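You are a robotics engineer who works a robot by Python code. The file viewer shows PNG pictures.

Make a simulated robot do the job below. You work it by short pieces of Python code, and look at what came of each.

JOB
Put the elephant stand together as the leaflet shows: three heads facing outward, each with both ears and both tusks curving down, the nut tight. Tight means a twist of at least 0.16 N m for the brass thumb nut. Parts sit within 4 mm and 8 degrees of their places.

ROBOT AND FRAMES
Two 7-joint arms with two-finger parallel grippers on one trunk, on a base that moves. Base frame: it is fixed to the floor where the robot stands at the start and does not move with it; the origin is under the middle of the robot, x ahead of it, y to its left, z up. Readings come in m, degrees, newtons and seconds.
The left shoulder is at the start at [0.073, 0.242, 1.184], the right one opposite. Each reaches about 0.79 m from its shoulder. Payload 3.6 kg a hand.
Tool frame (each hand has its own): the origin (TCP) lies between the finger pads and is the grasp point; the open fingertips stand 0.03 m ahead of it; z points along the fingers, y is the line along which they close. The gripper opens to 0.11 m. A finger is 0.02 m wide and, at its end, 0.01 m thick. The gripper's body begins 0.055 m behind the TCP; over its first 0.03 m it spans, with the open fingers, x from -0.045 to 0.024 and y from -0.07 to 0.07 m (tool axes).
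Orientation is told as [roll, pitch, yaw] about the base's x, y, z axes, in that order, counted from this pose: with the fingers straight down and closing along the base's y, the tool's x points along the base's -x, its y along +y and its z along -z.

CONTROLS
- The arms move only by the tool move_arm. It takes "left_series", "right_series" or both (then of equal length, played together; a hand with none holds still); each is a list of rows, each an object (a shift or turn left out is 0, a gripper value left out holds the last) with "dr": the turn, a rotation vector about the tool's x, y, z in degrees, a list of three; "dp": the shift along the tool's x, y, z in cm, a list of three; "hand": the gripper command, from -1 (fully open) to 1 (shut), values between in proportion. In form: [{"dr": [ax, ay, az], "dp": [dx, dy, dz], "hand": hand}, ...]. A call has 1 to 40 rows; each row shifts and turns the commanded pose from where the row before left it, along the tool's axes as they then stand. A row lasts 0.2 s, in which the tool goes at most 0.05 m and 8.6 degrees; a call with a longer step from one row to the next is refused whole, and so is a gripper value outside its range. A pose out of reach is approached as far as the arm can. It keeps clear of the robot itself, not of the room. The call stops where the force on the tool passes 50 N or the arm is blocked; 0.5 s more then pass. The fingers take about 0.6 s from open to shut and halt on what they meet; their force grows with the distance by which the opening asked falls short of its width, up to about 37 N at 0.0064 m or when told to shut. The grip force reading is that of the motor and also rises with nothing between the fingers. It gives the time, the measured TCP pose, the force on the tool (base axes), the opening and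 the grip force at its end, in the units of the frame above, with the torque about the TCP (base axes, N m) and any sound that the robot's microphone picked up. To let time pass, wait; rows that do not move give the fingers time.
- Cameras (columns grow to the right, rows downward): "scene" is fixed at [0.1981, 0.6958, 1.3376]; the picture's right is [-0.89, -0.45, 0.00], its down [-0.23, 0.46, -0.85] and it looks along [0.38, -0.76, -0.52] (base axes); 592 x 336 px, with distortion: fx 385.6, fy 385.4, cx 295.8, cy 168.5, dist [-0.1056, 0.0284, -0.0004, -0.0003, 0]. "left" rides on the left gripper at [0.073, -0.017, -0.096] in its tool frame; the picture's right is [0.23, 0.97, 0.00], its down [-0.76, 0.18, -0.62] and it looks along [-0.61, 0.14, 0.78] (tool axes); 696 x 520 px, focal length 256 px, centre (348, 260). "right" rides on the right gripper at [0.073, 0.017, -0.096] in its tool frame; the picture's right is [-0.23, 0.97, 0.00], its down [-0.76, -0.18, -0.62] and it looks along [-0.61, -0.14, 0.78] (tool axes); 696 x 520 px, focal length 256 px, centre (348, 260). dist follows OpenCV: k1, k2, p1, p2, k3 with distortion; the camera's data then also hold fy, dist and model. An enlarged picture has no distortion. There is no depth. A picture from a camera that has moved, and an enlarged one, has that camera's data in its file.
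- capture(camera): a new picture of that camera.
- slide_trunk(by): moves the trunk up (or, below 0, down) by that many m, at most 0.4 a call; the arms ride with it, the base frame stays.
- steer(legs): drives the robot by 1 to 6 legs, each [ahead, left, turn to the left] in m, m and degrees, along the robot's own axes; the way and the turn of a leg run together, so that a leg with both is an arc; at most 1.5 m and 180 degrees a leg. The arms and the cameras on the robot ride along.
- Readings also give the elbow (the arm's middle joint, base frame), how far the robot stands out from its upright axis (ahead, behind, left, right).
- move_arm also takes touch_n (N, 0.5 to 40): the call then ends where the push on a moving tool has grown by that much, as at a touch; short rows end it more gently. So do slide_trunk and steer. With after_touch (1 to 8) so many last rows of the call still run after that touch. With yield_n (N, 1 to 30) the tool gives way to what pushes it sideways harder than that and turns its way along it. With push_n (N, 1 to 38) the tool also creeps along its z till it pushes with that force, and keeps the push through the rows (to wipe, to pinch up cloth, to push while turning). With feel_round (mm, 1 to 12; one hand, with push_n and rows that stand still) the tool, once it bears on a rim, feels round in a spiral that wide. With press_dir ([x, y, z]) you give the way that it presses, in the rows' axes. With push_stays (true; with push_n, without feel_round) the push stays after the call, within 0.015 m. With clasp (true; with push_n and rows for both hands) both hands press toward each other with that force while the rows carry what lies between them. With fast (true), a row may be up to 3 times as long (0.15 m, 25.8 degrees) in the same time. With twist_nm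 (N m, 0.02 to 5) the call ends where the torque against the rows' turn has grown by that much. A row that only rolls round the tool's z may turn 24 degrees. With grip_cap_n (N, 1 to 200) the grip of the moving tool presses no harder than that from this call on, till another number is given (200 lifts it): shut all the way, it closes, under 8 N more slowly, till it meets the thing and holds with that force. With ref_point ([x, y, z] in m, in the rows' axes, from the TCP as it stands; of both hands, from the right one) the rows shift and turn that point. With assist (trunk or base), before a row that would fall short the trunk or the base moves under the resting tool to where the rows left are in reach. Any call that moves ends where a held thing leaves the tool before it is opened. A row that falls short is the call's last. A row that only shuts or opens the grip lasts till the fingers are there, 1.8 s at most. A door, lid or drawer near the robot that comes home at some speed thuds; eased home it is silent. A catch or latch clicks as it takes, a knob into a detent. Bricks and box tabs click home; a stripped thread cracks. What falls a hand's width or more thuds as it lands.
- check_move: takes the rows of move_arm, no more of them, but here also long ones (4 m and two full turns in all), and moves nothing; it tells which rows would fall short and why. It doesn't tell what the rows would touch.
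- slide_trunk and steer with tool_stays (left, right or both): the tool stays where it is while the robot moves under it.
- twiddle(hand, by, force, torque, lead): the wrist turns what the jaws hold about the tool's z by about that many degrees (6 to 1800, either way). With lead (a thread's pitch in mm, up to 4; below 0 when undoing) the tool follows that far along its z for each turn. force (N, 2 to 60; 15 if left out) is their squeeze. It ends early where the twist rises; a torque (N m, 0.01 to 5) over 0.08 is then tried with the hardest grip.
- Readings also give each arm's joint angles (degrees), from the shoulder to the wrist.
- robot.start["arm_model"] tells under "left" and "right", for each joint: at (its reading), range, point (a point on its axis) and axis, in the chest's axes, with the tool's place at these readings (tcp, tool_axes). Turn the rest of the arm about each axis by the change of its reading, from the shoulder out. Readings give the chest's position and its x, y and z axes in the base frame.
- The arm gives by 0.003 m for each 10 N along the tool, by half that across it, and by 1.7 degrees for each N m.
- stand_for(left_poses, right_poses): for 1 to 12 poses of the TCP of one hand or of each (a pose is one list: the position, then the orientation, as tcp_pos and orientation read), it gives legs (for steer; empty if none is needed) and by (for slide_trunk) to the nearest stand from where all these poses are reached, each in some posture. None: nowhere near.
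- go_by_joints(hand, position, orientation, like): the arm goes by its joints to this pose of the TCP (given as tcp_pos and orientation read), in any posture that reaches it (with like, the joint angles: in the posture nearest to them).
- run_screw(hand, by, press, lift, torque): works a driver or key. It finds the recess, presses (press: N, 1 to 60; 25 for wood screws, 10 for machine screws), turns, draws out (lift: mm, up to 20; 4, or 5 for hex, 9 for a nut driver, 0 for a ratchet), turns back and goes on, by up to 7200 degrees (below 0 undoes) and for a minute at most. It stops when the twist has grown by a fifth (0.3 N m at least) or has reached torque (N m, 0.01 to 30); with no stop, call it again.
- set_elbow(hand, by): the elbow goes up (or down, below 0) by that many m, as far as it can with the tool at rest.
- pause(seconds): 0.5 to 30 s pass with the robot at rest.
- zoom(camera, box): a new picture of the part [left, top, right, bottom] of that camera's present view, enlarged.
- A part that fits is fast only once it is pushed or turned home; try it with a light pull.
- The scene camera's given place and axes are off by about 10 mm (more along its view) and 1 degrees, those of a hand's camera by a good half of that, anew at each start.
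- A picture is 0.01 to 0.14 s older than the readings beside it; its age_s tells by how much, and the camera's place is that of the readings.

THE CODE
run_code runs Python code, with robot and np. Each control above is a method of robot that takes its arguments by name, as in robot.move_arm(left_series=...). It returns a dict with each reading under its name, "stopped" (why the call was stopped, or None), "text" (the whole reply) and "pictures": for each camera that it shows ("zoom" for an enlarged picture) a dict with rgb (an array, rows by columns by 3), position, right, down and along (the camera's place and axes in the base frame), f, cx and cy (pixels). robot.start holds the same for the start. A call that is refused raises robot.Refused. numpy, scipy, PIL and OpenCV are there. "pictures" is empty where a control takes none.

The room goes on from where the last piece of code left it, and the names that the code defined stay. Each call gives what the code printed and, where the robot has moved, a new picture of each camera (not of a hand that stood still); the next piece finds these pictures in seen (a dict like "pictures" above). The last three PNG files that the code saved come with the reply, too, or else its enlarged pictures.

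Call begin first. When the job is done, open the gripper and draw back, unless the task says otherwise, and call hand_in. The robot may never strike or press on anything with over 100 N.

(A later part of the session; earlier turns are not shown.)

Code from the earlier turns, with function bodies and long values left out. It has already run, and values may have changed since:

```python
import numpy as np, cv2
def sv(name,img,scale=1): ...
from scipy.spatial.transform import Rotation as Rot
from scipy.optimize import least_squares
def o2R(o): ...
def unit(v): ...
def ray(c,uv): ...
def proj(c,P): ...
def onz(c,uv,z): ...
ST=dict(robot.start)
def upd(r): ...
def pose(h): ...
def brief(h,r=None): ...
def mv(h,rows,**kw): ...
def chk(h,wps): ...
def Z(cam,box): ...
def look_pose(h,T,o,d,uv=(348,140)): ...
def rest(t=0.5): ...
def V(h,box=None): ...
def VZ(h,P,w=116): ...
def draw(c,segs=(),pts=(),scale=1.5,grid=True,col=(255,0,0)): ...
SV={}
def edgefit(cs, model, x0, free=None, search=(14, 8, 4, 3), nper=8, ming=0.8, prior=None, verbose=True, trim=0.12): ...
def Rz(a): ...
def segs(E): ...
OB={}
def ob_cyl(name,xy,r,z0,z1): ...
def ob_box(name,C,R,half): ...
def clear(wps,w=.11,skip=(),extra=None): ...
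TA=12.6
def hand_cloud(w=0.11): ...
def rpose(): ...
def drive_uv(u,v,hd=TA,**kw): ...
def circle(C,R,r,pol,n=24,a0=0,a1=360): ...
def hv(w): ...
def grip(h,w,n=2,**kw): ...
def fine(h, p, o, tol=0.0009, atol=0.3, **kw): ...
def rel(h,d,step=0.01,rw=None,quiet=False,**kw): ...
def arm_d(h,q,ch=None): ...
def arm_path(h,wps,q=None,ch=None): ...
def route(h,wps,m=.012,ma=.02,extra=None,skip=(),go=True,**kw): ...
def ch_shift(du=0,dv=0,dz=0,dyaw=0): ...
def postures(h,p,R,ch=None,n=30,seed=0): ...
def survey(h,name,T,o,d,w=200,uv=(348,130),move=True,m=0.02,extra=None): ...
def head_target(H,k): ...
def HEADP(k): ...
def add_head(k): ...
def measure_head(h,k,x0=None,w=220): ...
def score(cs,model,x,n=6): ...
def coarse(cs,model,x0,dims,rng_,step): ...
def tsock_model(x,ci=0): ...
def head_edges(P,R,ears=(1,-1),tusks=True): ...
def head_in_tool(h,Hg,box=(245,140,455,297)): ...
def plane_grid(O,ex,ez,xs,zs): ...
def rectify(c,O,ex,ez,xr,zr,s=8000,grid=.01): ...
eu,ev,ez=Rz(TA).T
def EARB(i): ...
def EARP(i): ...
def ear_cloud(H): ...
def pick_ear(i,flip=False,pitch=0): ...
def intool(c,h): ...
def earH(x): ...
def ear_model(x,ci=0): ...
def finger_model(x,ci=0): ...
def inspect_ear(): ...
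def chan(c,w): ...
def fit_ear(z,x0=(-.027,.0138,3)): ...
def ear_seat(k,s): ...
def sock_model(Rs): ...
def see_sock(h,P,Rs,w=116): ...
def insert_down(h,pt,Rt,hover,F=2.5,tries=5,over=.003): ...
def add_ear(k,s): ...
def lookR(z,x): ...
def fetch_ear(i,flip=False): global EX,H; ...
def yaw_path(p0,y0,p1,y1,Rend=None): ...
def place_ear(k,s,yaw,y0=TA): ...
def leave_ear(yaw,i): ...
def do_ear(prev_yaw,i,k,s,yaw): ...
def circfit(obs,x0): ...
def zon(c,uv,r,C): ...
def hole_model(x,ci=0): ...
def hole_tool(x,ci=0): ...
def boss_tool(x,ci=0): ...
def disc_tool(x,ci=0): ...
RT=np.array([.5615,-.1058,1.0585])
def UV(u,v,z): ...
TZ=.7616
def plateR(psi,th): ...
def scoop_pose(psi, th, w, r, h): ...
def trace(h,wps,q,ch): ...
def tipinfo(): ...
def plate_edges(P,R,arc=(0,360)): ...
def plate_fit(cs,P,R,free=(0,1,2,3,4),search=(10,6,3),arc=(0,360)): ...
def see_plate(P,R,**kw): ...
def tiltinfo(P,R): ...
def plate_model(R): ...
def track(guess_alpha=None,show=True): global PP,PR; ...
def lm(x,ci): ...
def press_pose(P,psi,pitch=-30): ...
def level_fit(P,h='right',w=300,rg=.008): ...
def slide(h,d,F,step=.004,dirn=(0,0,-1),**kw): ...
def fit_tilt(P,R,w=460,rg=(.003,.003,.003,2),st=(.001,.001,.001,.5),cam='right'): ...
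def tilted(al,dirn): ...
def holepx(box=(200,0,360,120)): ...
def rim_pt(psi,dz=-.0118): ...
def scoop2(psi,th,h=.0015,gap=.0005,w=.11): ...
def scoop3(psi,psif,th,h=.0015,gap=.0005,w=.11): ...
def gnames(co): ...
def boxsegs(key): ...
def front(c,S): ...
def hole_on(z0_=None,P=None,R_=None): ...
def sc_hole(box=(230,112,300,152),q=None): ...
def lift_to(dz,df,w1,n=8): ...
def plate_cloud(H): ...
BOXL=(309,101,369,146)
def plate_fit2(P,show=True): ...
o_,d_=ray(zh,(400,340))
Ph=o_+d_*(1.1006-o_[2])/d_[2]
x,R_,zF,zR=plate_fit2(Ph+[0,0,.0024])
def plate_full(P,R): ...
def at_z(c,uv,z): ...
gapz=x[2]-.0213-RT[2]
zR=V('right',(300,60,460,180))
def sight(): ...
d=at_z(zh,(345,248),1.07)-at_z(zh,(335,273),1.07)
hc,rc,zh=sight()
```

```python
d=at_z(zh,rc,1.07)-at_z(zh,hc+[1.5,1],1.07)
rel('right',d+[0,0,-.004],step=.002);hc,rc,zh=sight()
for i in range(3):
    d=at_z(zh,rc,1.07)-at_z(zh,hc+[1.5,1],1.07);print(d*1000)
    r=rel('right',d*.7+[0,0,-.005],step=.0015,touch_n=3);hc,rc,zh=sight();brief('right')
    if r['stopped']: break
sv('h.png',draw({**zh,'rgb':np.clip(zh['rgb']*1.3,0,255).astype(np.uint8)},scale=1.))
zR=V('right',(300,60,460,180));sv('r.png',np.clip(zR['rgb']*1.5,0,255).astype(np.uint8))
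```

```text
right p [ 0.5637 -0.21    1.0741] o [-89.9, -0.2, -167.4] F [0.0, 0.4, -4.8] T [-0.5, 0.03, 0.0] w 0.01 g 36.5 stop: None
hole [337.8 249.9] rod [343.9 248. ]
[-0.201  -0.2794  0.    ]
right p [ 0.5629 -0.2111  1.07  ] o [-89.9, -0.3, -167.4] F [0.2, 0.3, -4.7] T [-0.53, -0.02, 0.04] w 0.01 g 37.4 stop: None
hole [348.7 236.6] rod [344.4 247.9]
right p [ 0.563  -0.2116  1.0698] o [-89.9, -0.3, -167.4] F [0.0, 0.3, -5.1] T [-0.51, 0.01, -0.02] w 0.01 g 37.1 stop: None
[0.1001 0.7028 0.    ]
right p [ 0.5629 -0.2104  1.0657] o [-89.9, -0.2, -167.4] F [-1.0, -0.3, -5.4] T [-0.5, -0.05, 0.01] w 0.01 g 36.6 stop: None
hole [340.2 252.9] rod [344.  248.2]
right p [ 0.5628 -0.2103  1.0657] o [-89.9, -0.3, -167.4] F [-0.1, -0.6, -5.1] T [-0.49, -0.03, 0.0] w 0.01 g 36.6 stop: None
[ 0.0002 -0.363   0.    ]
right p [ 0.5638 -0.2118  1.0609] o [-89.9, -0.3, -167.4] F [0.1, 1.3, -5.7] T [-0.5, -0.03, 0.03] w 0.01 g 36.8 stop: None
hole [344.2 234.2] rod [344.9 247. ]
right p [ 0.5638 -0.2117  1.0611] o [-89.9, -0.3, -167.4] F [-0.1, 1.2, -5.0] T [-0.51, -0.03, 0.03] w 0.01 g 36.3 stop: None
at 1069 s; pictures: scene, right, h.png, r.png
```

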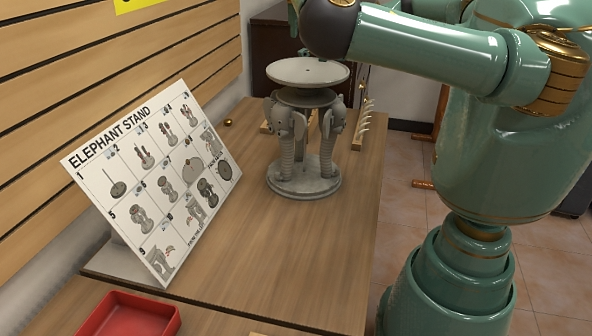

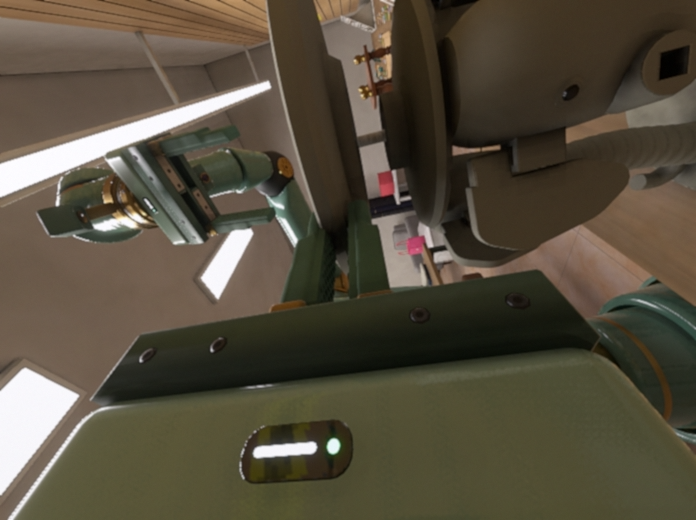

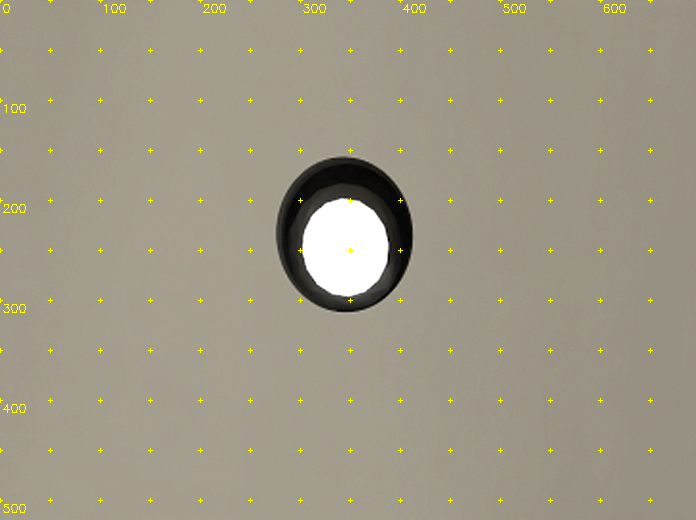

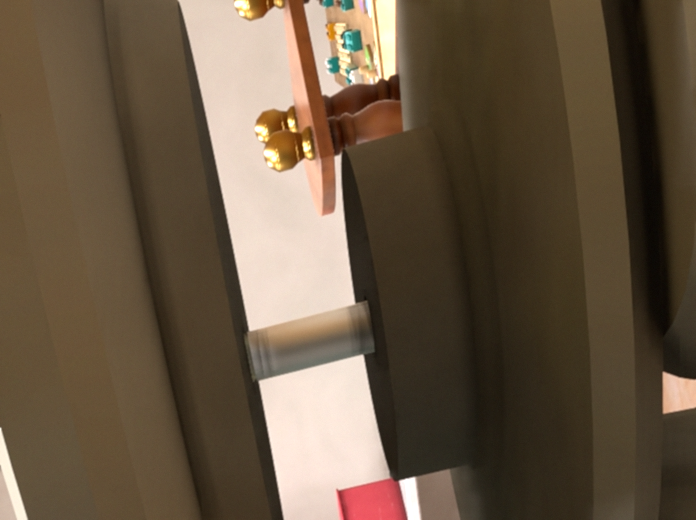

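```python
for i in range(6):
    d=at_z(zh,rc,1.06)-at_z(zh,hc,1.06)
    r=rel('right',d*.7+[0,0,-.005],step=.0015,touch_n=3.5)
    try: hc,rc,zh=sight()
    except Exception as e: print(e);hc=rc
    brief('right')
    if r['stopped'] or ST['right_wrist_force'][2]>-2.5: break
sv('h.png',draw({**zh,'rgb':np.clip(zh['rgb']*1.3,0,255).astype(np.uint8)},scale=1.))
zR=V('right',(300,60,460,180));sv('r.png',np.clip(zR['rgb']*1.5,0,255).astype(np.uint8))
```

```text
right p [ 0.5624 -0.2095  1.0538] o [-89.9, -0.2, -167.5] F [0.9, 0.2, -4.6] T [-0.52, -0.01, 0.02] w 0.01 g 37.0 stop: None
hole [341.7 253.7] rod [344.1 248.2]
right p [ 0.5623 -0.2095  1.0539] o [-89.9, -0.3, -167.4] F [0.3, 0.6, -4.3] T [-0.53, 0.02, -0.04] w 0.01 g 36.6 stop: None
right p [ 0.5629 -0.2108  1.0507] o [-89.9, -0.3, -167.4] F [0.0, 0.7, -5.3] T [-0.5, -0.02, -0.01] w 0.01 g 36.3 stop: None
hole [348.8 241.7] rod [344.4 247.4]
right p [ 0.563  -0.2112  1.0506] o [-89.9, -0.3, -167.4] F [0.5, 1.4, -5.6] T [-0.48, -0.01, -0.01] w 0.01 g 37.1 stop: None
right p [ 0.5635 -0.2101  1.0449] o [-89.9, -0.3, -167.4] F [-0.3, 0.0, -5.0] T [-0.47, 0.0, 0.01] w 0.01 g 37.2 stop: None
hole [339.7 244.8] rod [344.3 247.8]
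right p [ 0.5636 -0.2103  1.045 ] o [-89.9, -0.3, -167.4] F [0.2, 0.1, -4.9] T [-0.49, -0.04, -0.03] w 0.01 g 37.6 stop: None
right p [ 0.5619 -0.2109  1.0401] o [-89.9, -0.2, -167.4] F [-0.4, 1.0, -4.9] T [-0.5, -0.02, 0.01] w 0.01 g 37.1 stop: None
hole [335.  243.6] rod [344.4 248. ]
right p [ 0.5619 -0.2109  1.0401] o [-89.9, -0.3, -167.4] F [-0.4, 0.4, -5.0] T [-0.51, -0.04, -0.01] w 0.01 g 36.8 stop: None
right p [ 0.564  -0.2106  1.0375] o [-90.7, 0.2, -167.4] F [0.1, 0.6, -2.4] T [-0.19, -0.04, -0.04] w 0.01 g 36.9 stop: stopped in row 4 (right hand): the force on the tool changed by as much as was asked; the commanded pose now lies on the row's line, as far along as the tool got
hole [333.2 241. ] rod [342.1 244.7]
right p [ 0.5638 -0.2107  1.0378] o [-90.6, -0.1, -167.5] F [-0.4, 0.4, -0.5] T [-0.13, -0.02, -0.03] w 0.01 g 36.8 stop: None
at 1077 s; pictures: scene, right, h.png, r.png
```

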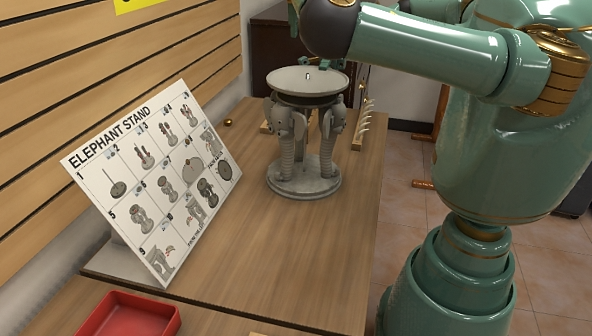

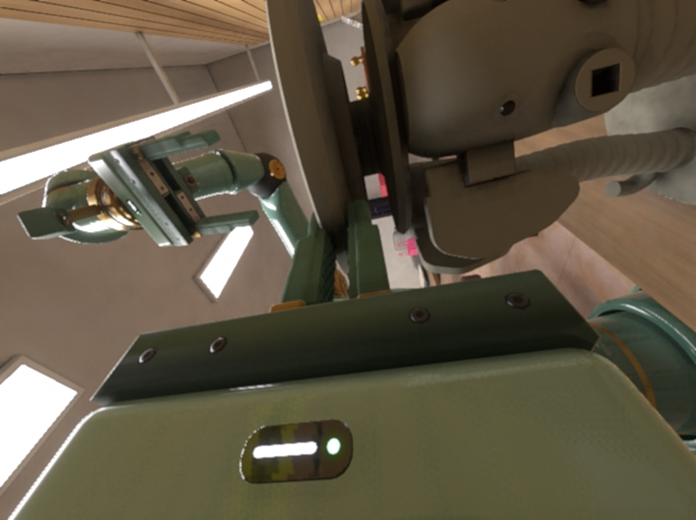

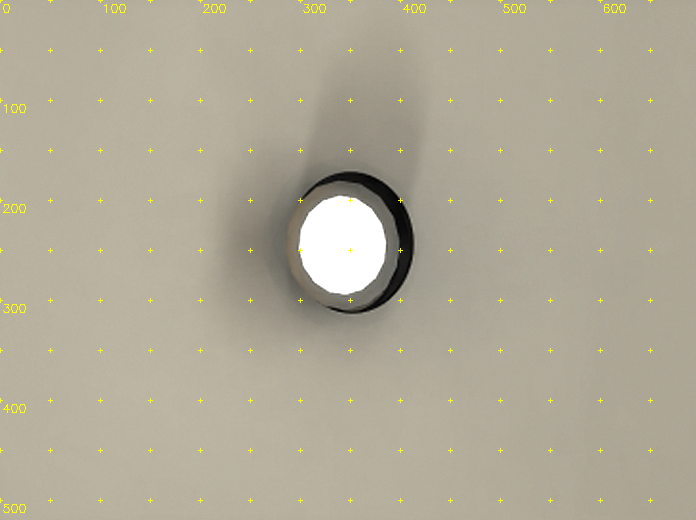

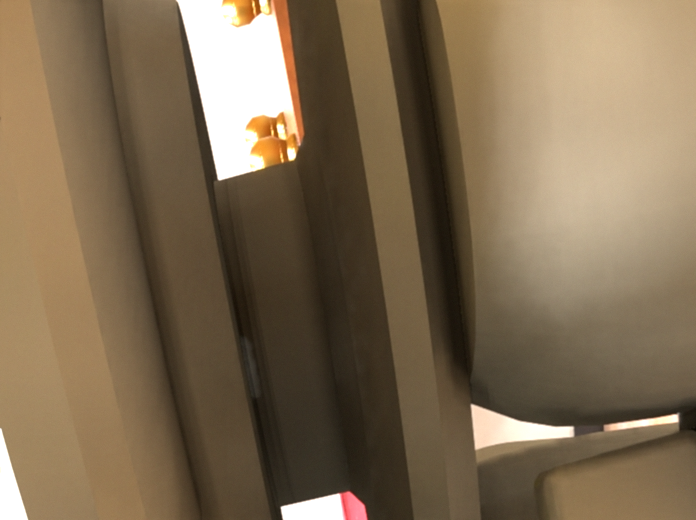

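```python
mv('right',[{'hand':hv(.014)},{},{'hand':hv(.02)},{},{}]);rest(.5);brief('right')
rel('right',-ev*.06,step=.005,touch_n=3);rest(.5)
zh=V('left',BOXL);sv('h.png',zh['rgb'])
zR=V('right',(250,20,490,260));sv('r.png',np.clip(zR['rgb']*1.5,0,255).astype(np.uint8))
ob_cyl('plate',RT,.099,1.0245,1.0462)
```

```text
right p [ 0.5623 -0.2108  1.038 ] o [-89.9, -0.2, -167.6] F [-0.4, -0.1, -0.4] T [0.0, 0.01, 0.01] w 0.0197 g 0.1 stop: None
right p [ 0.5751 -0.2687  1.0376] o [-89.9, -0.2, -167.6] F [0.6, 0.2, -0.5] T [0.01, -0.03, -0.01] w 0.0197 g 0.0 stop: None
at 1084 s; pictures: scene, right, h.png, r.png
```

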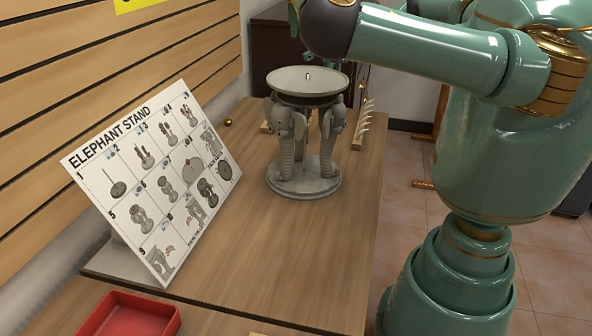

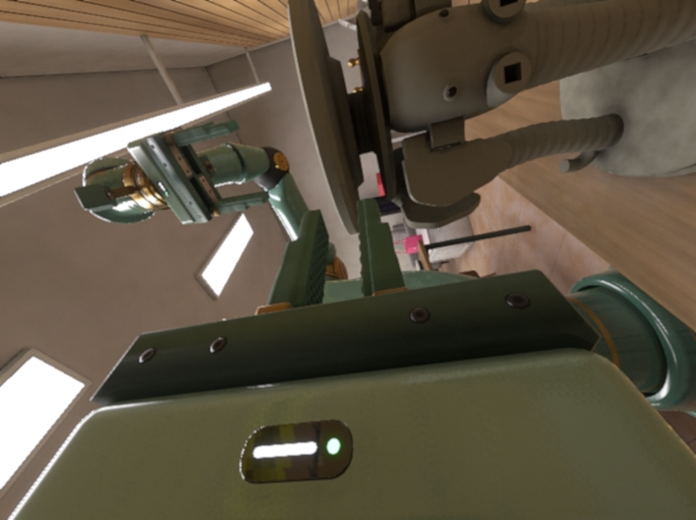

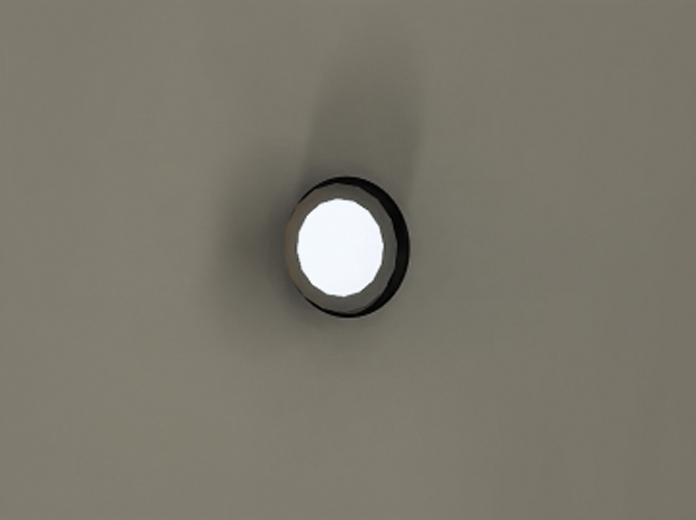

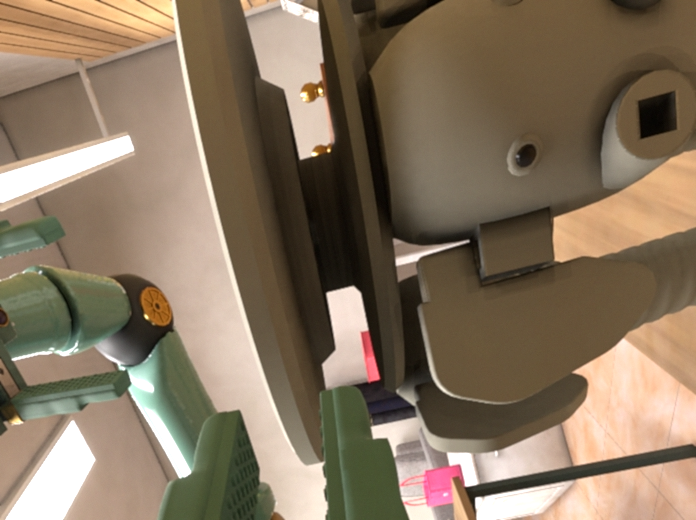

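```python
print(OB['wall'],OB['cab'],OB['leaflet'])
route('left',[(UV(.47,.02,1.22),[0,0,TA+20])])
x,y,h=rpose();ru=Rz(-TA)@[x,y,0]
NUT=np.r_[OB['nut'][1],TZ+.03]
for (u,v,hd,dz) in [(.10,-.32,TA+27,0),(.10,-.32,TA+27,-.1),(.10,-.3,TA+40,0),(.10,-.3,TA+40,-.06),(.10,-.25,TA+40,-.0),(.10,-.3,TA+50,0)]:
  ch=ch_shift(u-ru[0],v-ru[1],dz,hd-h)
  for yaw in (0,45,90):
    ps=postures('right',NUT,o2R([0,0,TA+yaw]),ch,n=10)
    print((u,v,round(hd-TA),dz),yaw,[(round(a[0],3),a[1],a[2].round(0).tolist(),round(a[3])) for a in sorted(ps,key=lambda a:-min(a[0]*300,a[3]))[:1]])
```

```text
('b', array([1.0247, 0.2291, 1.    ]), array([[ 0.9759, -0.2181,  0.    ],
       [ 0.2181,  0.9759,  0.    ],
       [ 0.    ,  0.    ,  1.    ]]), array([0.1, 2. , 1. ])) ('b', array([ 0.9656, -1.1594,  0.52  ]), array([[ 0.9759, -0.2181,  0.    ],
       [ 0.2181,  0.9759,  0.    ],
       [ 0.    ,  0.    ,  1.    ]]), array([0.25, 0.5 , 0.52])) ('b', array([0.7434, 0.1851, 0.8964]), array([[ 0.4809, -0.2202, -0.8487],
       [ 0.1086,  0.9755, -0.1916],
       [ 0.87  ,  0.    ,  0.493 ]]), array([0.15 , 0.21 , 0.004]))
left at [0.4548 0.1199 1.2194] [-0.2, 0.0, 32.6] q [128.7, 45.6, -86.5, 104.3, -114.9, 138.4, -149.4] arm shelf 0.308 hand {'rod': 0.103, 'plate': 0.106, 'boss': 0.132, 'disc': 0.141}
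(0.1, -0.32, 27, 0) 0 []
(0.1, -0.32, 27, 0) 45 []
(0.1, -0.32, 27, 0) 90 []
(0.1, -0.32, 27, -0.1) 0 [(0.055, 'wall', [70.0, 34.0, -29.0, 39.0, 81.0, -117.0, 55.0], 37)]
(0.1, -0.32, 27, -0.1) 45 [(0.055, 'wall', [68.0, 30.0, -16.0, 39.0, 71.0, -121.0, 9.0], 37)]
(0.1, -0.32, 27, -0.1) 90 [(0.055, 'wall', [70.0, 35.0, -34.0, 39.0, 84.0, -115.0, -34.0], 37)]
(0.1, -0.3, 40, 0) 0 [(0.055, 'wall', [42.0, 48.0, -11.0, 45.0, 78.0, -103.0, 46.0], 43)]
(0.1, -0.3, 40, 0) 45 [(0.055, 'wall', [42.0, 43.0, 3.0, 45.0, 67.0, -108.0, -1.0], 43)]
(0.1, -0.3, 40, 0) 90 [(0.055, 'wall', [45.0, 53.0, -25.0, 45.0, 87.0, -97.0, -43.0], 43)]
(0.1, -0.3, 40, -0.06) 0 [(0.055, 'wall', [42.0, 54.0, -12.0, 55.0, 89.0, -114.0, 56.0], 50)]
(0.1, -0.3, 40, -0.06) 45 [(0.055, 'wall', [41.0, 49.0, -1.0, 55.0, 81.0, -120.0, 11.0], 44)]
(0.1, -0.3, 40, -0.06) 90 [(0.055, 'wall', [42.0, 43.0, 10.0, 55.0, 73.0, -125.0, -36.0], 39)]
(0.1, -0.25, 40, -0.0) 0 [(0.055, 'wall', [40.0, 52.0, -8.0, 41.0, 79.0, -101.0, 39.0], 39)]
(0.1, -0.25, 40, -0.0) 45 [(0.055, 'wall', [40.0, 48.0, 2.0, 41.0, 71.0, -104.0, -8.0], 39)]
(0.1, -0.25, 40, -0.0) 90 [(0.055, 'wall', [40.0, 46.0, 7.0, 41.0, 67.0, -106.0, -53.0], 39)]
(0.1, -0.3, 50, 0) 0 [(0.055, 'wall', [17.0, 58.0, 7.0, 54.0, 86.0, -101.0, 47.0], 52)]
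(0.1, -0.3, 50, 0) 45 [(0.055, 'wall', [18.0, 55.0, 13.0, 54.0, 81.0, -105.0, 2.0], 52)]
(0.1, -0.3, 50, 0) 90 [(0.055, 'wall', [17.0, 56.0, 10.0, 54.0, 84.0, -103.0, -43.0], 52)]
at 1087 s; pictures: scene, left
```

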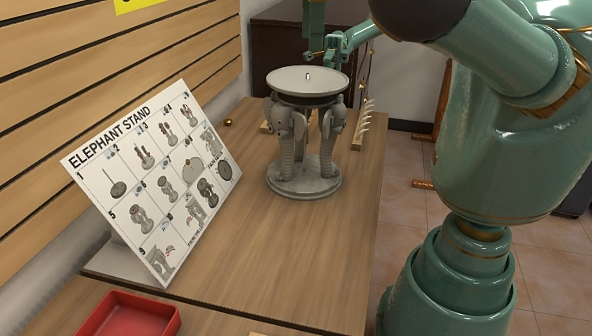

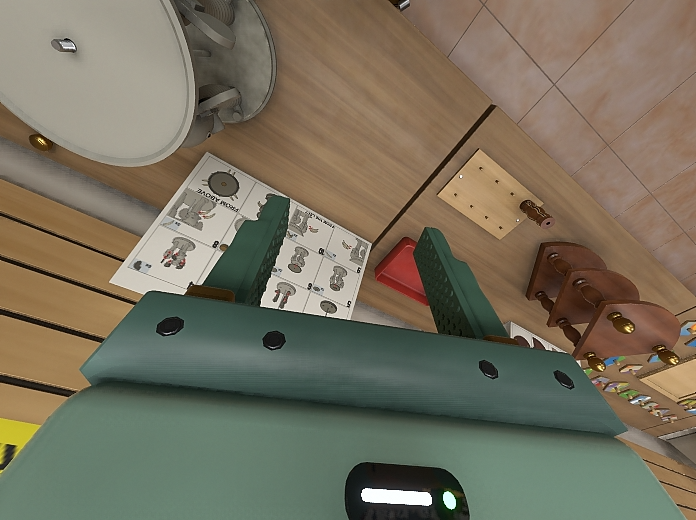

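```python
def drive_chk(u,v,hd,turn_first=True,extra={}):
    x,y,h=rpose();ru=Rz(-TA)@[x,y,0];best={}
    path=[(0,0,s) for s in np.linspace(0,1,10)]+[(s,s,1) for s in np.linspace(0,1,8)] if turn_first else [(s,s,0) for s in np.linspace(0,1,8)]+[(1,1,s) for s in np.linspace(0,1,10)]
    c=np.array([x,y,0])
    for a,b,s in path:
        du,dv,dy=a*(u-ru[0]),b*(v-ru[1]),s*(hd-h);ch=ch_shift(du,dv,0,dy)
        for hh in ('left','right'):
            for k,d in arm_d(hh,ST[hh+'_joint angles'],ch).items(): best[hh[0]+'arm '+k]=min(best.get(hh[0]+'arm '+k,9),d)
            p,R=pose(hh);p=c+Rz(dy)@(p-c)+Rz(TA)@[du,dv,0]
            for k,d in clear([(p,Rz(dy)@R)],ST[hh+'_gripper_width'],extra=extra.get(hh)).items(): best[hh[0]+'hand '+k]=min(best.get(hh[0]+'hand '+k,9),d)
    return {k:round(float(d),3) for k,d in sorted(best.items(),key=lambda a:a[1])[:4]}
def drive2(u,v,hd,turn_first=True,m=.04,extra={}):
    b=drive_chk(u,v,hd,turn_first,extra);print(b)
    if min(b.values())<m: raise Exception('drive refused')
    if turn_first:
        h=rpose()[2]
        if abs(hd-h)>.7:
            r=upd(robot.steer(legs=[[0,0,float(hd-h)]]))
            if r['stopped']: raise Exception(r['stopped'])
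    return drive_uv(u,v,hd)
p,R=pose('right')
route('right',[(p-ev*.04+ez*.10,R),(UV(.44,-.60,1.16),[0,0,TA+45])])
print(ST['right_elbow']);print(drive_chk(.10,-.30,TA+40,True),drive_chk(.10,-.30,TA+40,False))
```

```text
right at [ 0.5627 -0.4895  1.1591] [0.0, 0.0, 57.8] q [117.4, 77.2, -81.7, 110.7, -137.1, 149.8, 110.5] arm cab 0.245 hand {'plate': 0.033, 'H1': 0.042, 'E1-1': 0.042, 'disc': 0.058}
[0.3753, -0.6687, 1.2268]
{'rhand plate': 0.083, 'rhand rod': 0.095, 'rhand boss': 0.113, 'rhand disc': 0.118} {'rhand plate': 0.11, 'rarm cab': 0.139, 'lhand plate': 0.143, 'rhand H1': 0.145}
at 1092 s; pictures: scene, right
```

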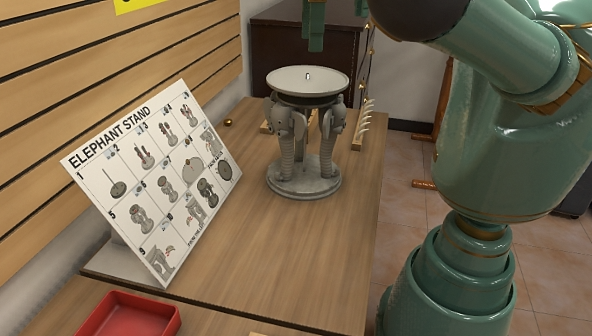

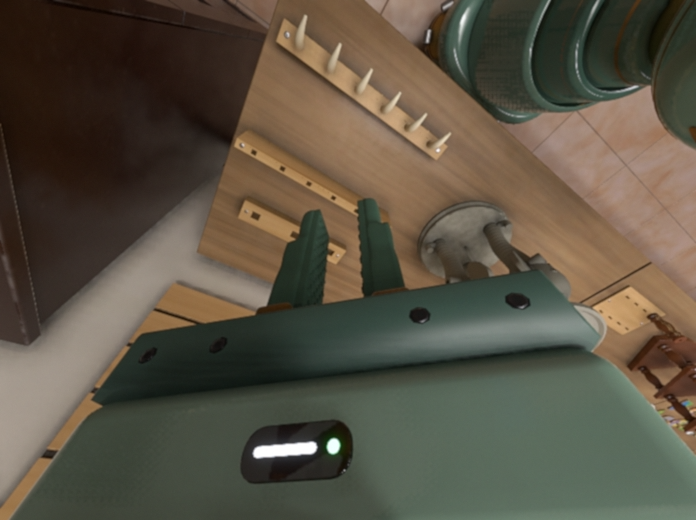

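```python
drive2(.09,-.30,TA+40,turn_first=False)
rest(.5);print(Rz(-TA)@pose('right')[0],Rz(-TA)@pose('left')[0])
NUTT=np.r_[OB['nut'][1],TZ+.012]
for o,d in [([0,0,TA+45],.25),([0,-30,TA+20],.22),([0,-25,TA+80],.2),([0,-25,TA-20],.2)]:
    route('right',[(look_pose('right',NUTT,o,d,(348,130)),o)],go=False)
```

```text
{'rhand plate': 0.106, 'rarm cab': 0.141, 'rhand H1': 0.142, 'lhand plate': 0.143}
robot 0.1565 -0.2735 53.0 uv [ 0.0931 -0.3011] None [0.474, 0.299, 0.511, 0.606]
[ 0.6486 -0.3581  1.1585] [0.273  0.1334 1.2193]
{'wall': 0.013, 'plate': 0.101, 'nut': 0.102, 'H1': 0.129} ({'wall': 0.035, 'plate': 0.152, 'E1-1': 0.181}, array([  84.,   64.,  -84.,   45., -120.,   98.,  126.]), np.float64(0.0001)) every row is in reach
{'nut': 0.071, 'plate': 0.099, 'table': 0.101, 'wall': 0.101} ({'cab': 0.096, 'tusks': 0.157, 'ears': 0.176}, array([ 159.,  119., -147.,   97., -138.,   71.,  172.]), np.float64(0.0306)) right hand would fall short: row 4 (row 4: joint 3, 7 at its end (1 is at the shoulder); short by 0.058 m and 12.0 degrees; another posture of the arm reaches the last pose; with assist the robot looks for a place from which the rows are in reach)
{'wall': 0.026, 'nut': 0.057, 'table': 0.087, 'plate': 0.099} ({'wall': 0.063, 'plate': 0.171, 'cab': 0.176}, array([ 77.,  74., -94.,  46., -71.,  73.,  79.]), np.float64(0.0001)) every row is in reach
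{'nut': 0.057, 'wall': 0.081, 'table': 0.087, 'plate': 0.098} ({'wall': 0.107, 'ears': 0.132, 'tusks': 0.137}, array([  22.,   53.,   13.,   71., -164.,  101.,  172.]), np.float64(0.0738)) right hand would fall short: row 3, 5, 6 (row 3: joint 7 at its end (1 is at the shoulder); short by 0.008 m and 2.0 degrees; another posture of the arm reaches the last pose; with assist the robot looks for a place from which the rows are in reach)
at 1096 s; pictures: scene, right, left
```

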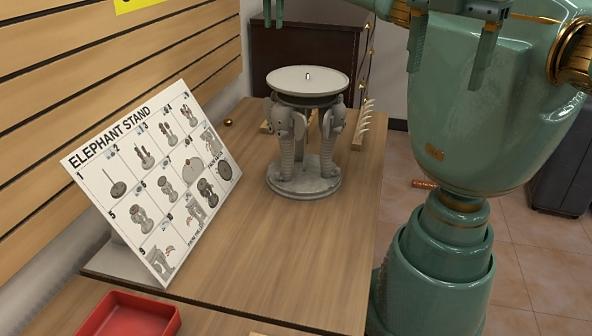

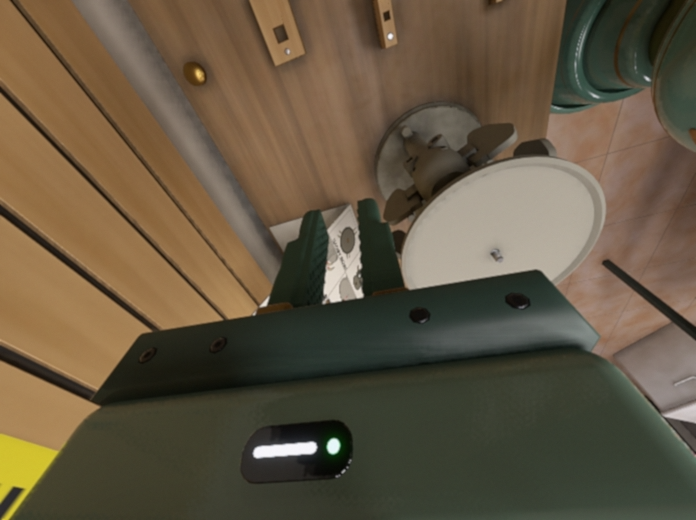

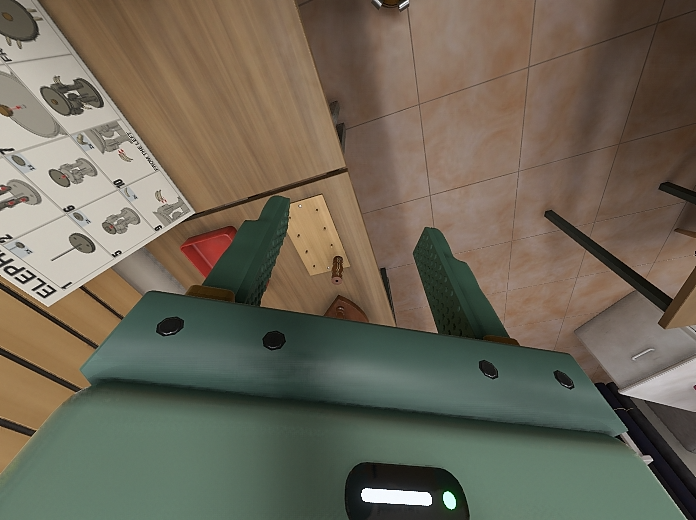

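```python
SV['nut']=[]
c=V('right');print(onz(c,(195,72),TZ+.015) if 'onz' in globals() else '')
for i,(o,d) in enumerate([([0,-15,TA+55],.21),([0,-50,TA+60],.2)]):
    z=survey('right','nut',NUTT,o,d,w=100,uv=(348,130),m=.025)
    if z is not None: sv(f'n{i}.png',draw({**z,'rgb':np.clip(z['rgb']*1.5,0,255).astype(np.uint8)},scale=1.3))
print(ST['right_joint angles'])
```

```text
[ 0.9334 -0.2859  0.7766]
[52.4, 86.2, -87.8, 59.3, -12.3, 50.1, 64.1]
at 1101 s; pictures: scene, right, n0.png, n1.png
```

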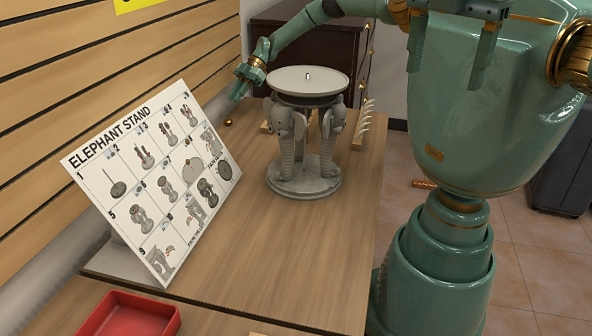

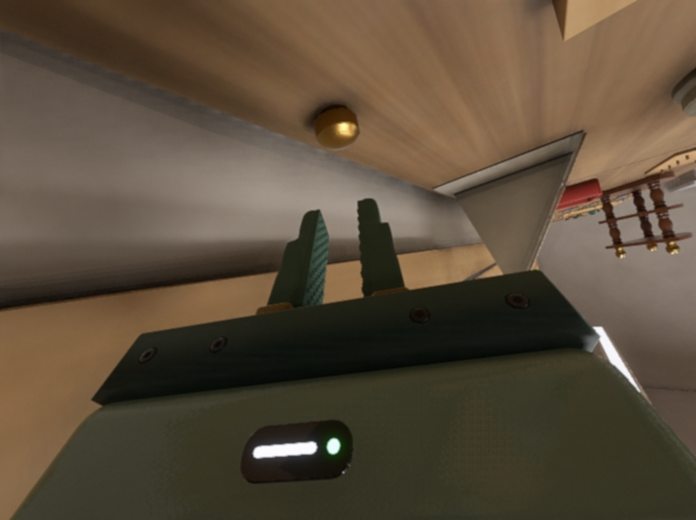

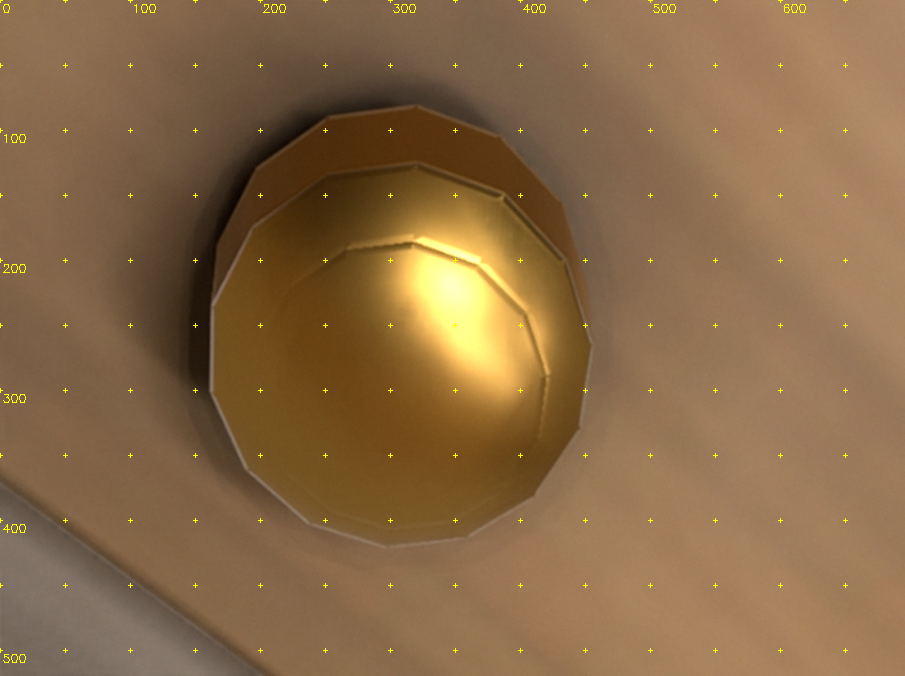

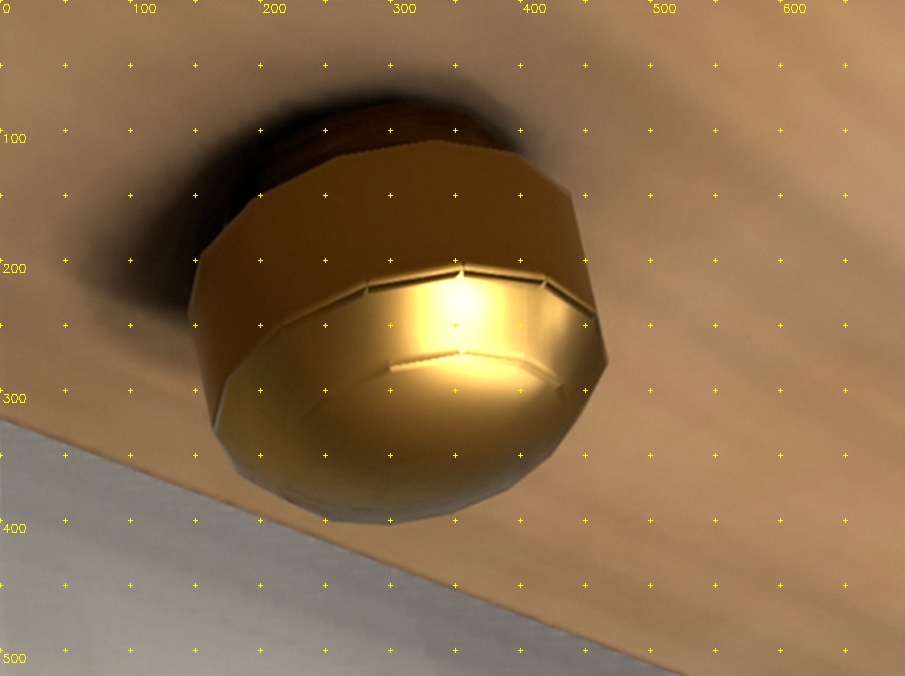

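```python
n0,n1=SV['nut']
T0=[(416,163),(503,195),(566,260),(592,345),(580,428),(535,495),(467,538),(387,547),(308,522),(246,469),(211,391),(212,305),(252,226),(327,175)]
B0=[(416,105),(500,136),(562,203),(329,117),(257,168),(217,245)]
T1=[(462,265),(546,276),(598,315),(608,363),(366,284),(283,325),(227,378),(213,430)]
B1=[(435,140),(520,153),(571,193),(338,156),(256,198),(201,258),(188,315)]
def nutres(x):
    a=np.radians(x[5]+np.arange(14)*360/14);r=[]
    for c,pts,z in((n0,T0,x[3]),(n0,B0,x[4]),(n1,T1,x[3]),(n1,B1,x[4])):
        q=proj(c,np.c_[x[0]+x[2]*np.cos(a),x[1]+x[2]*np.sin(a),z+0*a])
        for p in pts:
            d=q-((np.array(p)+.5)/1.3-.5);r+=list(d[np.argmin((d**2).sum(1))])
    return np.array(r)
best=min((least_squares(nutres,[.934,-.285,.016,TZ+.018,TZ+.008,ph],x_scale=[.001]*5+[1]) for ph in range(0,26,4)),key=lambda s:s.cost)
XN=best.x;print(XN,np.abs(best.fun).mean(),'heights',XN[3:5]-TZ,'uv',Rz(-TA)@np.r_[XN[:2],0])
S=segs(circle(np.r_[XN[:2],TZ],np.eye(3),.0115,1,30))+segs(circle(np.r_[XN[:2],XN[3]],np.eye(3),XN[2],1,30))
sv('n1.png',draw({**n1,'rgb':np.clip(n1['rgb']*3.,0,255).astype(np.uint8)},S,[np.r_[XN[:2],XN[3]+.0075]],scale=1.3))
```

```text
[ 0.9374 -0.2831  0.0159  0.7776  0.7679 22.477 ] 0.7687585436806604 heights [0.016  0.0063] uv [ 0.853  -0.4807  0.    ]
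at 1101 s; pictures: n1.png
```

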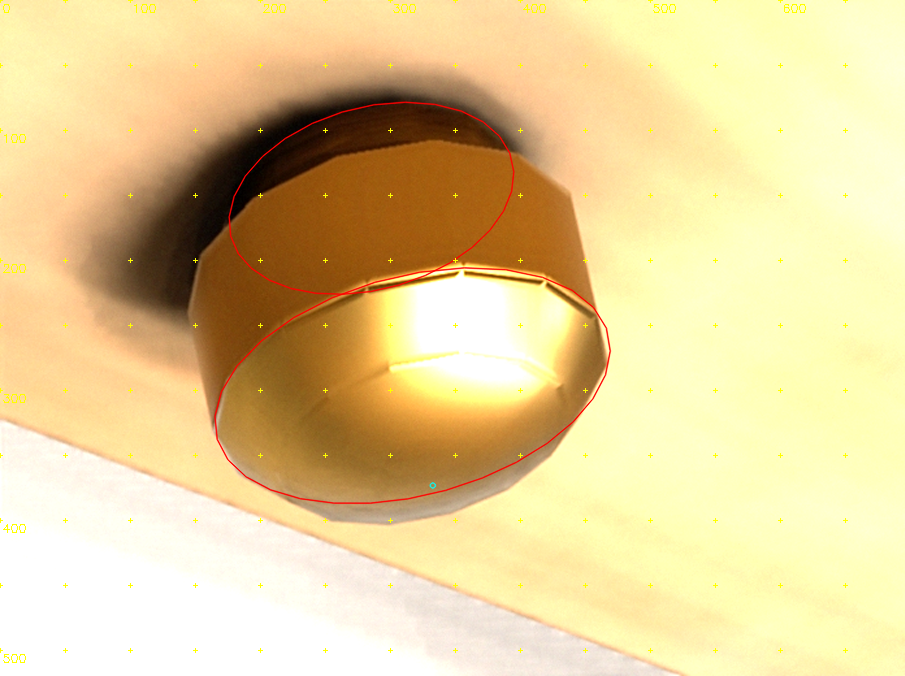

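```python
ob_cyl('nut',XN[:2],.0165,TZ,TZ+.023)
grip('right',.052)
RN=o2R([0,0,48.2]);pN=np.r_[XN[:2],TZ+.0335]
route('right',[(pN+[0,0,.06]-eu*.02,RN),(pN+[0,0,.035],RN)],m=.01)
fine('right',pN+[0,0,.03],RN,tol=.0008)
z=VZ('right',np.r_[XN[:2],XN[3]],160)
def nut_segs(P,R=np.eye(3)): return segs(circle(P+R@[0,0,.016],R,.0159,1,28))+segs(circle(P+R@[0,0,.0063],R,.0159,1,28))+segs(circle(P,R,.0115,1,28))
sv('n.png',draw(z,nut_segs(np.r_[XN[:2],TZ]),scale=1.2,grid=False))
route('right',[(pN,RN)],go=False)
```

```text
right p [ 0.9279 -0.336   0.8615] o [3.7, -49.5, 69.8] F [-0.4, 0.4, -0.3] T [0.02, 0.01, -0.02] w 0.0519 g 0.2 stop: None
right p [ 0.9338 -0.2817  0.8343] o [0.1, -0.1, 48.2] F [-1.0, -0.1, 1.2] T [-0.01, -0.1, -0.07] w 0.0519 g 0.1 stop: stopped in row 1 (right hand): the force on the tool passed its limit at 73 N (the readings are from after the stop); the commanded pose is now the measured one
Traceback (most recent call last):
  File "code165", line 4, in <module>
    route('right',[(pN+[0,0,.06]-eu*.02,RN),(pN+[0,0,.035],RN)],m=.01)
    ~~~~~^^^^^^^^^^^^^^^^^^^^^^^^^^^^^^^^^^^^^^^^^^^^^^^^^^^^^^^^^^^^^
  File "code40", line 38, in route
    if r['stopped']: raise Exception('stopped '+r['stopped'])
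                     ^^^^^^^^^^^^^^^^^^^^^^^^^^^^^^^^^^^^^^^^
Exception: stopped stopped in row 1 (right hand): the force on the tool passed its limit at 73 N (the readings are from after the stop); the commanded pose is now the measured one
at 1105 s; hardest force stop 73 N; pictures: scene, right
```

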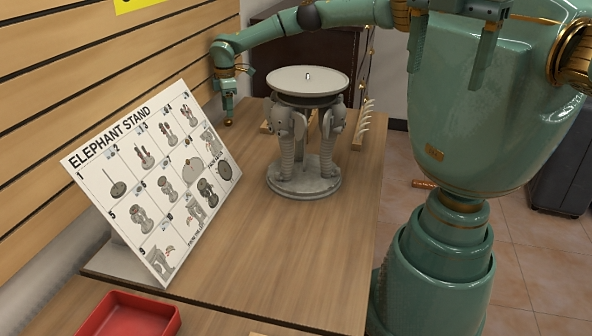

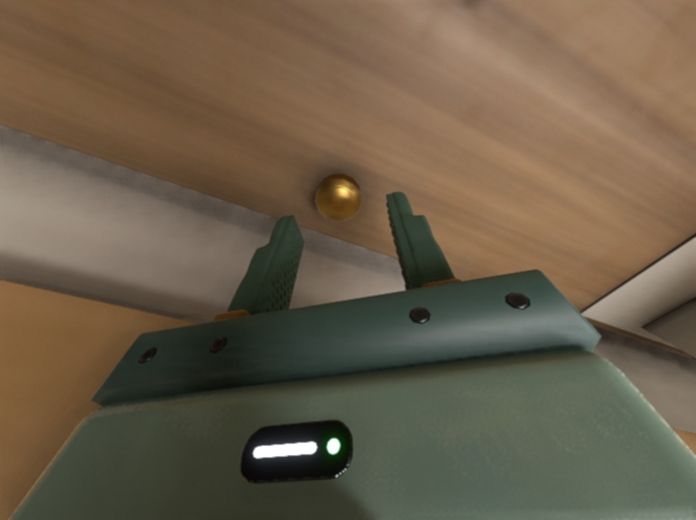

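```python
rest(1);brief('right');cW0=V('right');pW=pose('right')
rel('right',-eu*.03,step=.005,touch_n=5);rest(.5);brief('right')
cW1=V('right')
sv('w0.png',draw(cW0,scale=1.3));sv('w1.png',draw(cW1,scale=1.3));sv('s.png',Z('scene',(180,20,300,140))['rgb'],1.5)
C=hand_cloud(.052);P=pW[0]+C@pW[1].T;u=P@eu;print('max u of hand at stop',u.max(),C[np.argmax(u)])
```

```text
right p [ 0.9336 -0.282   0.8344] o [0.3, -0.2, 48.1] F [-0.2, -1.1, -0.3] T [0.03, 0.0, 0.01] w 0.0519 g 0.0 stop: None
right p [ 0.9037 -0.2895  0.8347] o [0.3, -0.2, 48.1] F [0.3, 0.0, 0.0] T [-0.02, 0.01, -0.03] w 0.0519 g 0.0 stop: None
right p [ 0.9039 -0.2894  0.8346] o [0.3, -0.1, 48.1] F [-0.1, 0.5, 0.3] T [0.02, -0.01, -0.01] w 0.0519 g 0.1 stop: None
max u of hand at stop 0.9140145140149392 [-0.047 -0.045 -0.1  ]
at 1108 s; pictures: scene, right, w0.png, w1.png, s.png
```

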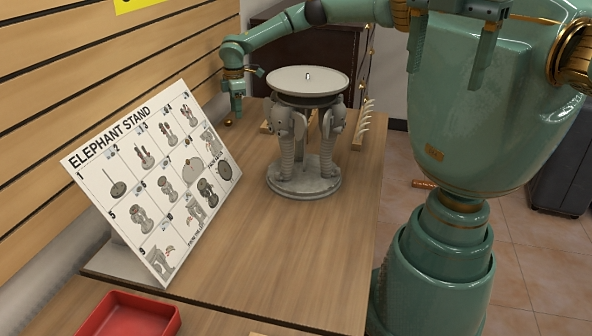

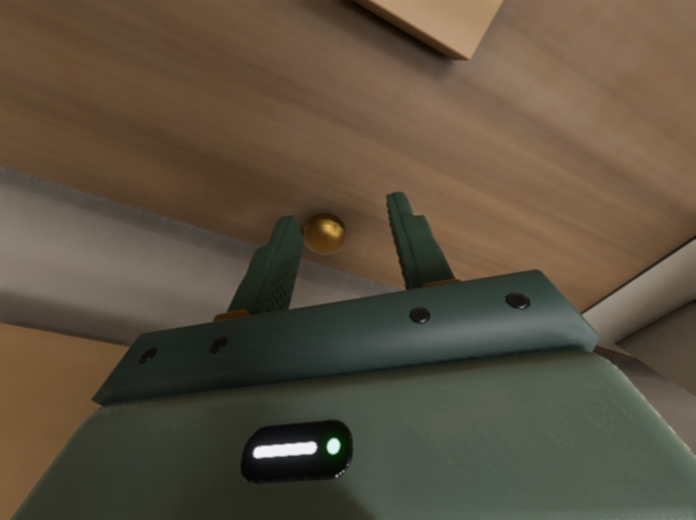

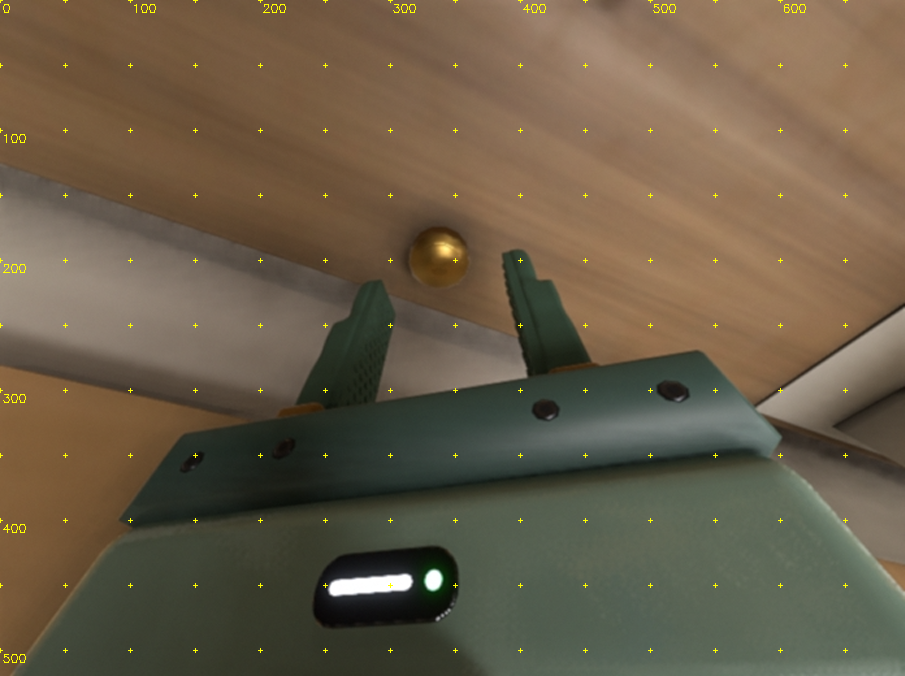

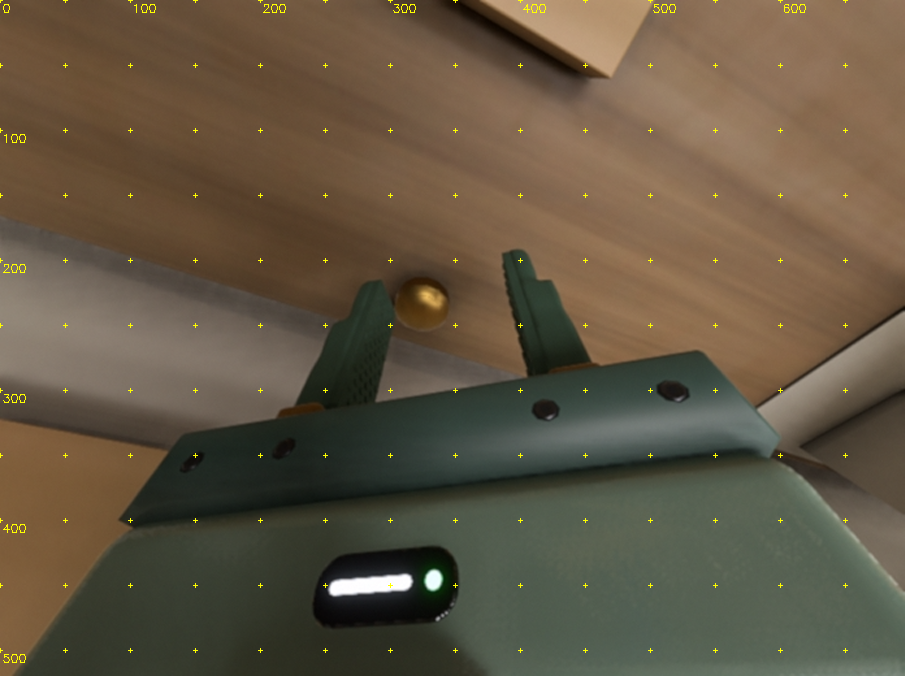

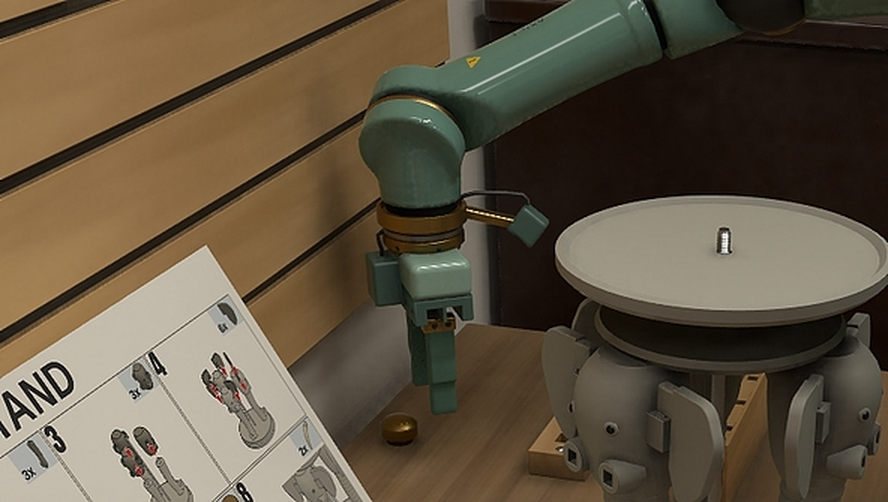

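```python
obs=[(cW0,(5,283)),(cW0,(170,315)),(cW1,(5,324)),(cW1,(125,345)),(n1['fullview'],(5,308)),(n1['fullview'],(265,282))]
A=[];b=[]
for c,uv in obs:
    o_,d_=ray(c,uv);n_=unit(np.cross(d_,ev));A.append([n_@eu,n_[2]]);b.append(n_@o_)
sol=np.linalg.lstsq(np.array(A),np.array(b),rcond=None);print(sol[0],np.array(A)@sol[0]-b)
ob_box('wall',UV(.905+.1,0,1.),Rz(TA),[.1,2,1])
for o in ([0,0,22.5],[0,0,TA],[0,-8,TA],[0,-15,TA],[0,-20,22.5],[0,0,TA+90]):
    R=o2R(o);p=np.r_[XN[:2],TZ+.011]-R@[0,0,.0215]
    print(o,clear([(p,R)],.05),chk('right',[(p+[0,0,.05]-eu*.02,R),(p,R)])[:100],arm_path('right',[(p+[0,0,.05]-eu*.02,R),(p,R)])[:2])
```

```text
[0.8877 0.8671] [-0.0007  0.0008 -0.0006  0.0001  0.0029 -0.0026]
[0, 0, 22.5] {'wall': -0.002, 'table': 0.004, 'nut': 0.009, 'trunks': 0.1} every row is in reach ({'wall': 0.007, 'plate': 0.123, 'H1': 0.141}, array([  66.,   57.,  -77.,   34., -110.,   80.,  162.]))
[0, 0, 12.6] {'wall': 0.002, 'table': 0.004, 'nut': 0.009, 'trunks': 0.101} every row is in reach ({'wall': 0.007, 'plate': 0.111, 'H1': 0.123}, array([  52.,   51.,  -31.,   34., -149.,   94.,  164.]))
[0, -8, 12.6] {'table': 0.003, 'nut': 0.009, 'wall': 0.016, 'trunks': 0.084} every row is in reach ({'wall': 0.036, 'ears': 0.123, 'plate': 0.126}, array([  35.,   50.,   -7.,   53., -164.,   94.,  168.]))
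[0, -15, 12.6] {'table': 0.002, 'nut': 0.009, 'wall': 0.026, 'trunks': 0.069} right hand would fall short: row 2, 3 (row 2: joint 5, 7 at its end (1 is at the shoulder); short by ({'wall': 0.049, 'ears': 0.109, 'tusks': 0.123}, array([  27.,   49.,    0.,   61., -164.,   89.,  172.]))
[0, -20, 22.5] {'table': 0.001, 'nut': 0.009, 'wall': 0.026, 'trunks': 0.058} every row is in reach ({'wall': 0.052, 'ears': 0.1, 'tusks': 0.106}, array([  19.,   49.,    5.,   68., -161.,   82.,  168.]))
[0, 0, 102.6] {'wall': -0.018, 'table': 0.004, 'nut': 0.009, 'trunks': 0.081} every row is in reach ({'wall': 0.007, 'plate': 0.124, 'H1': 0.143}, array([ 71.,  58., -92.,  34., -99.,  76.,  83.]))
at 1108 s; pictures: scene
```

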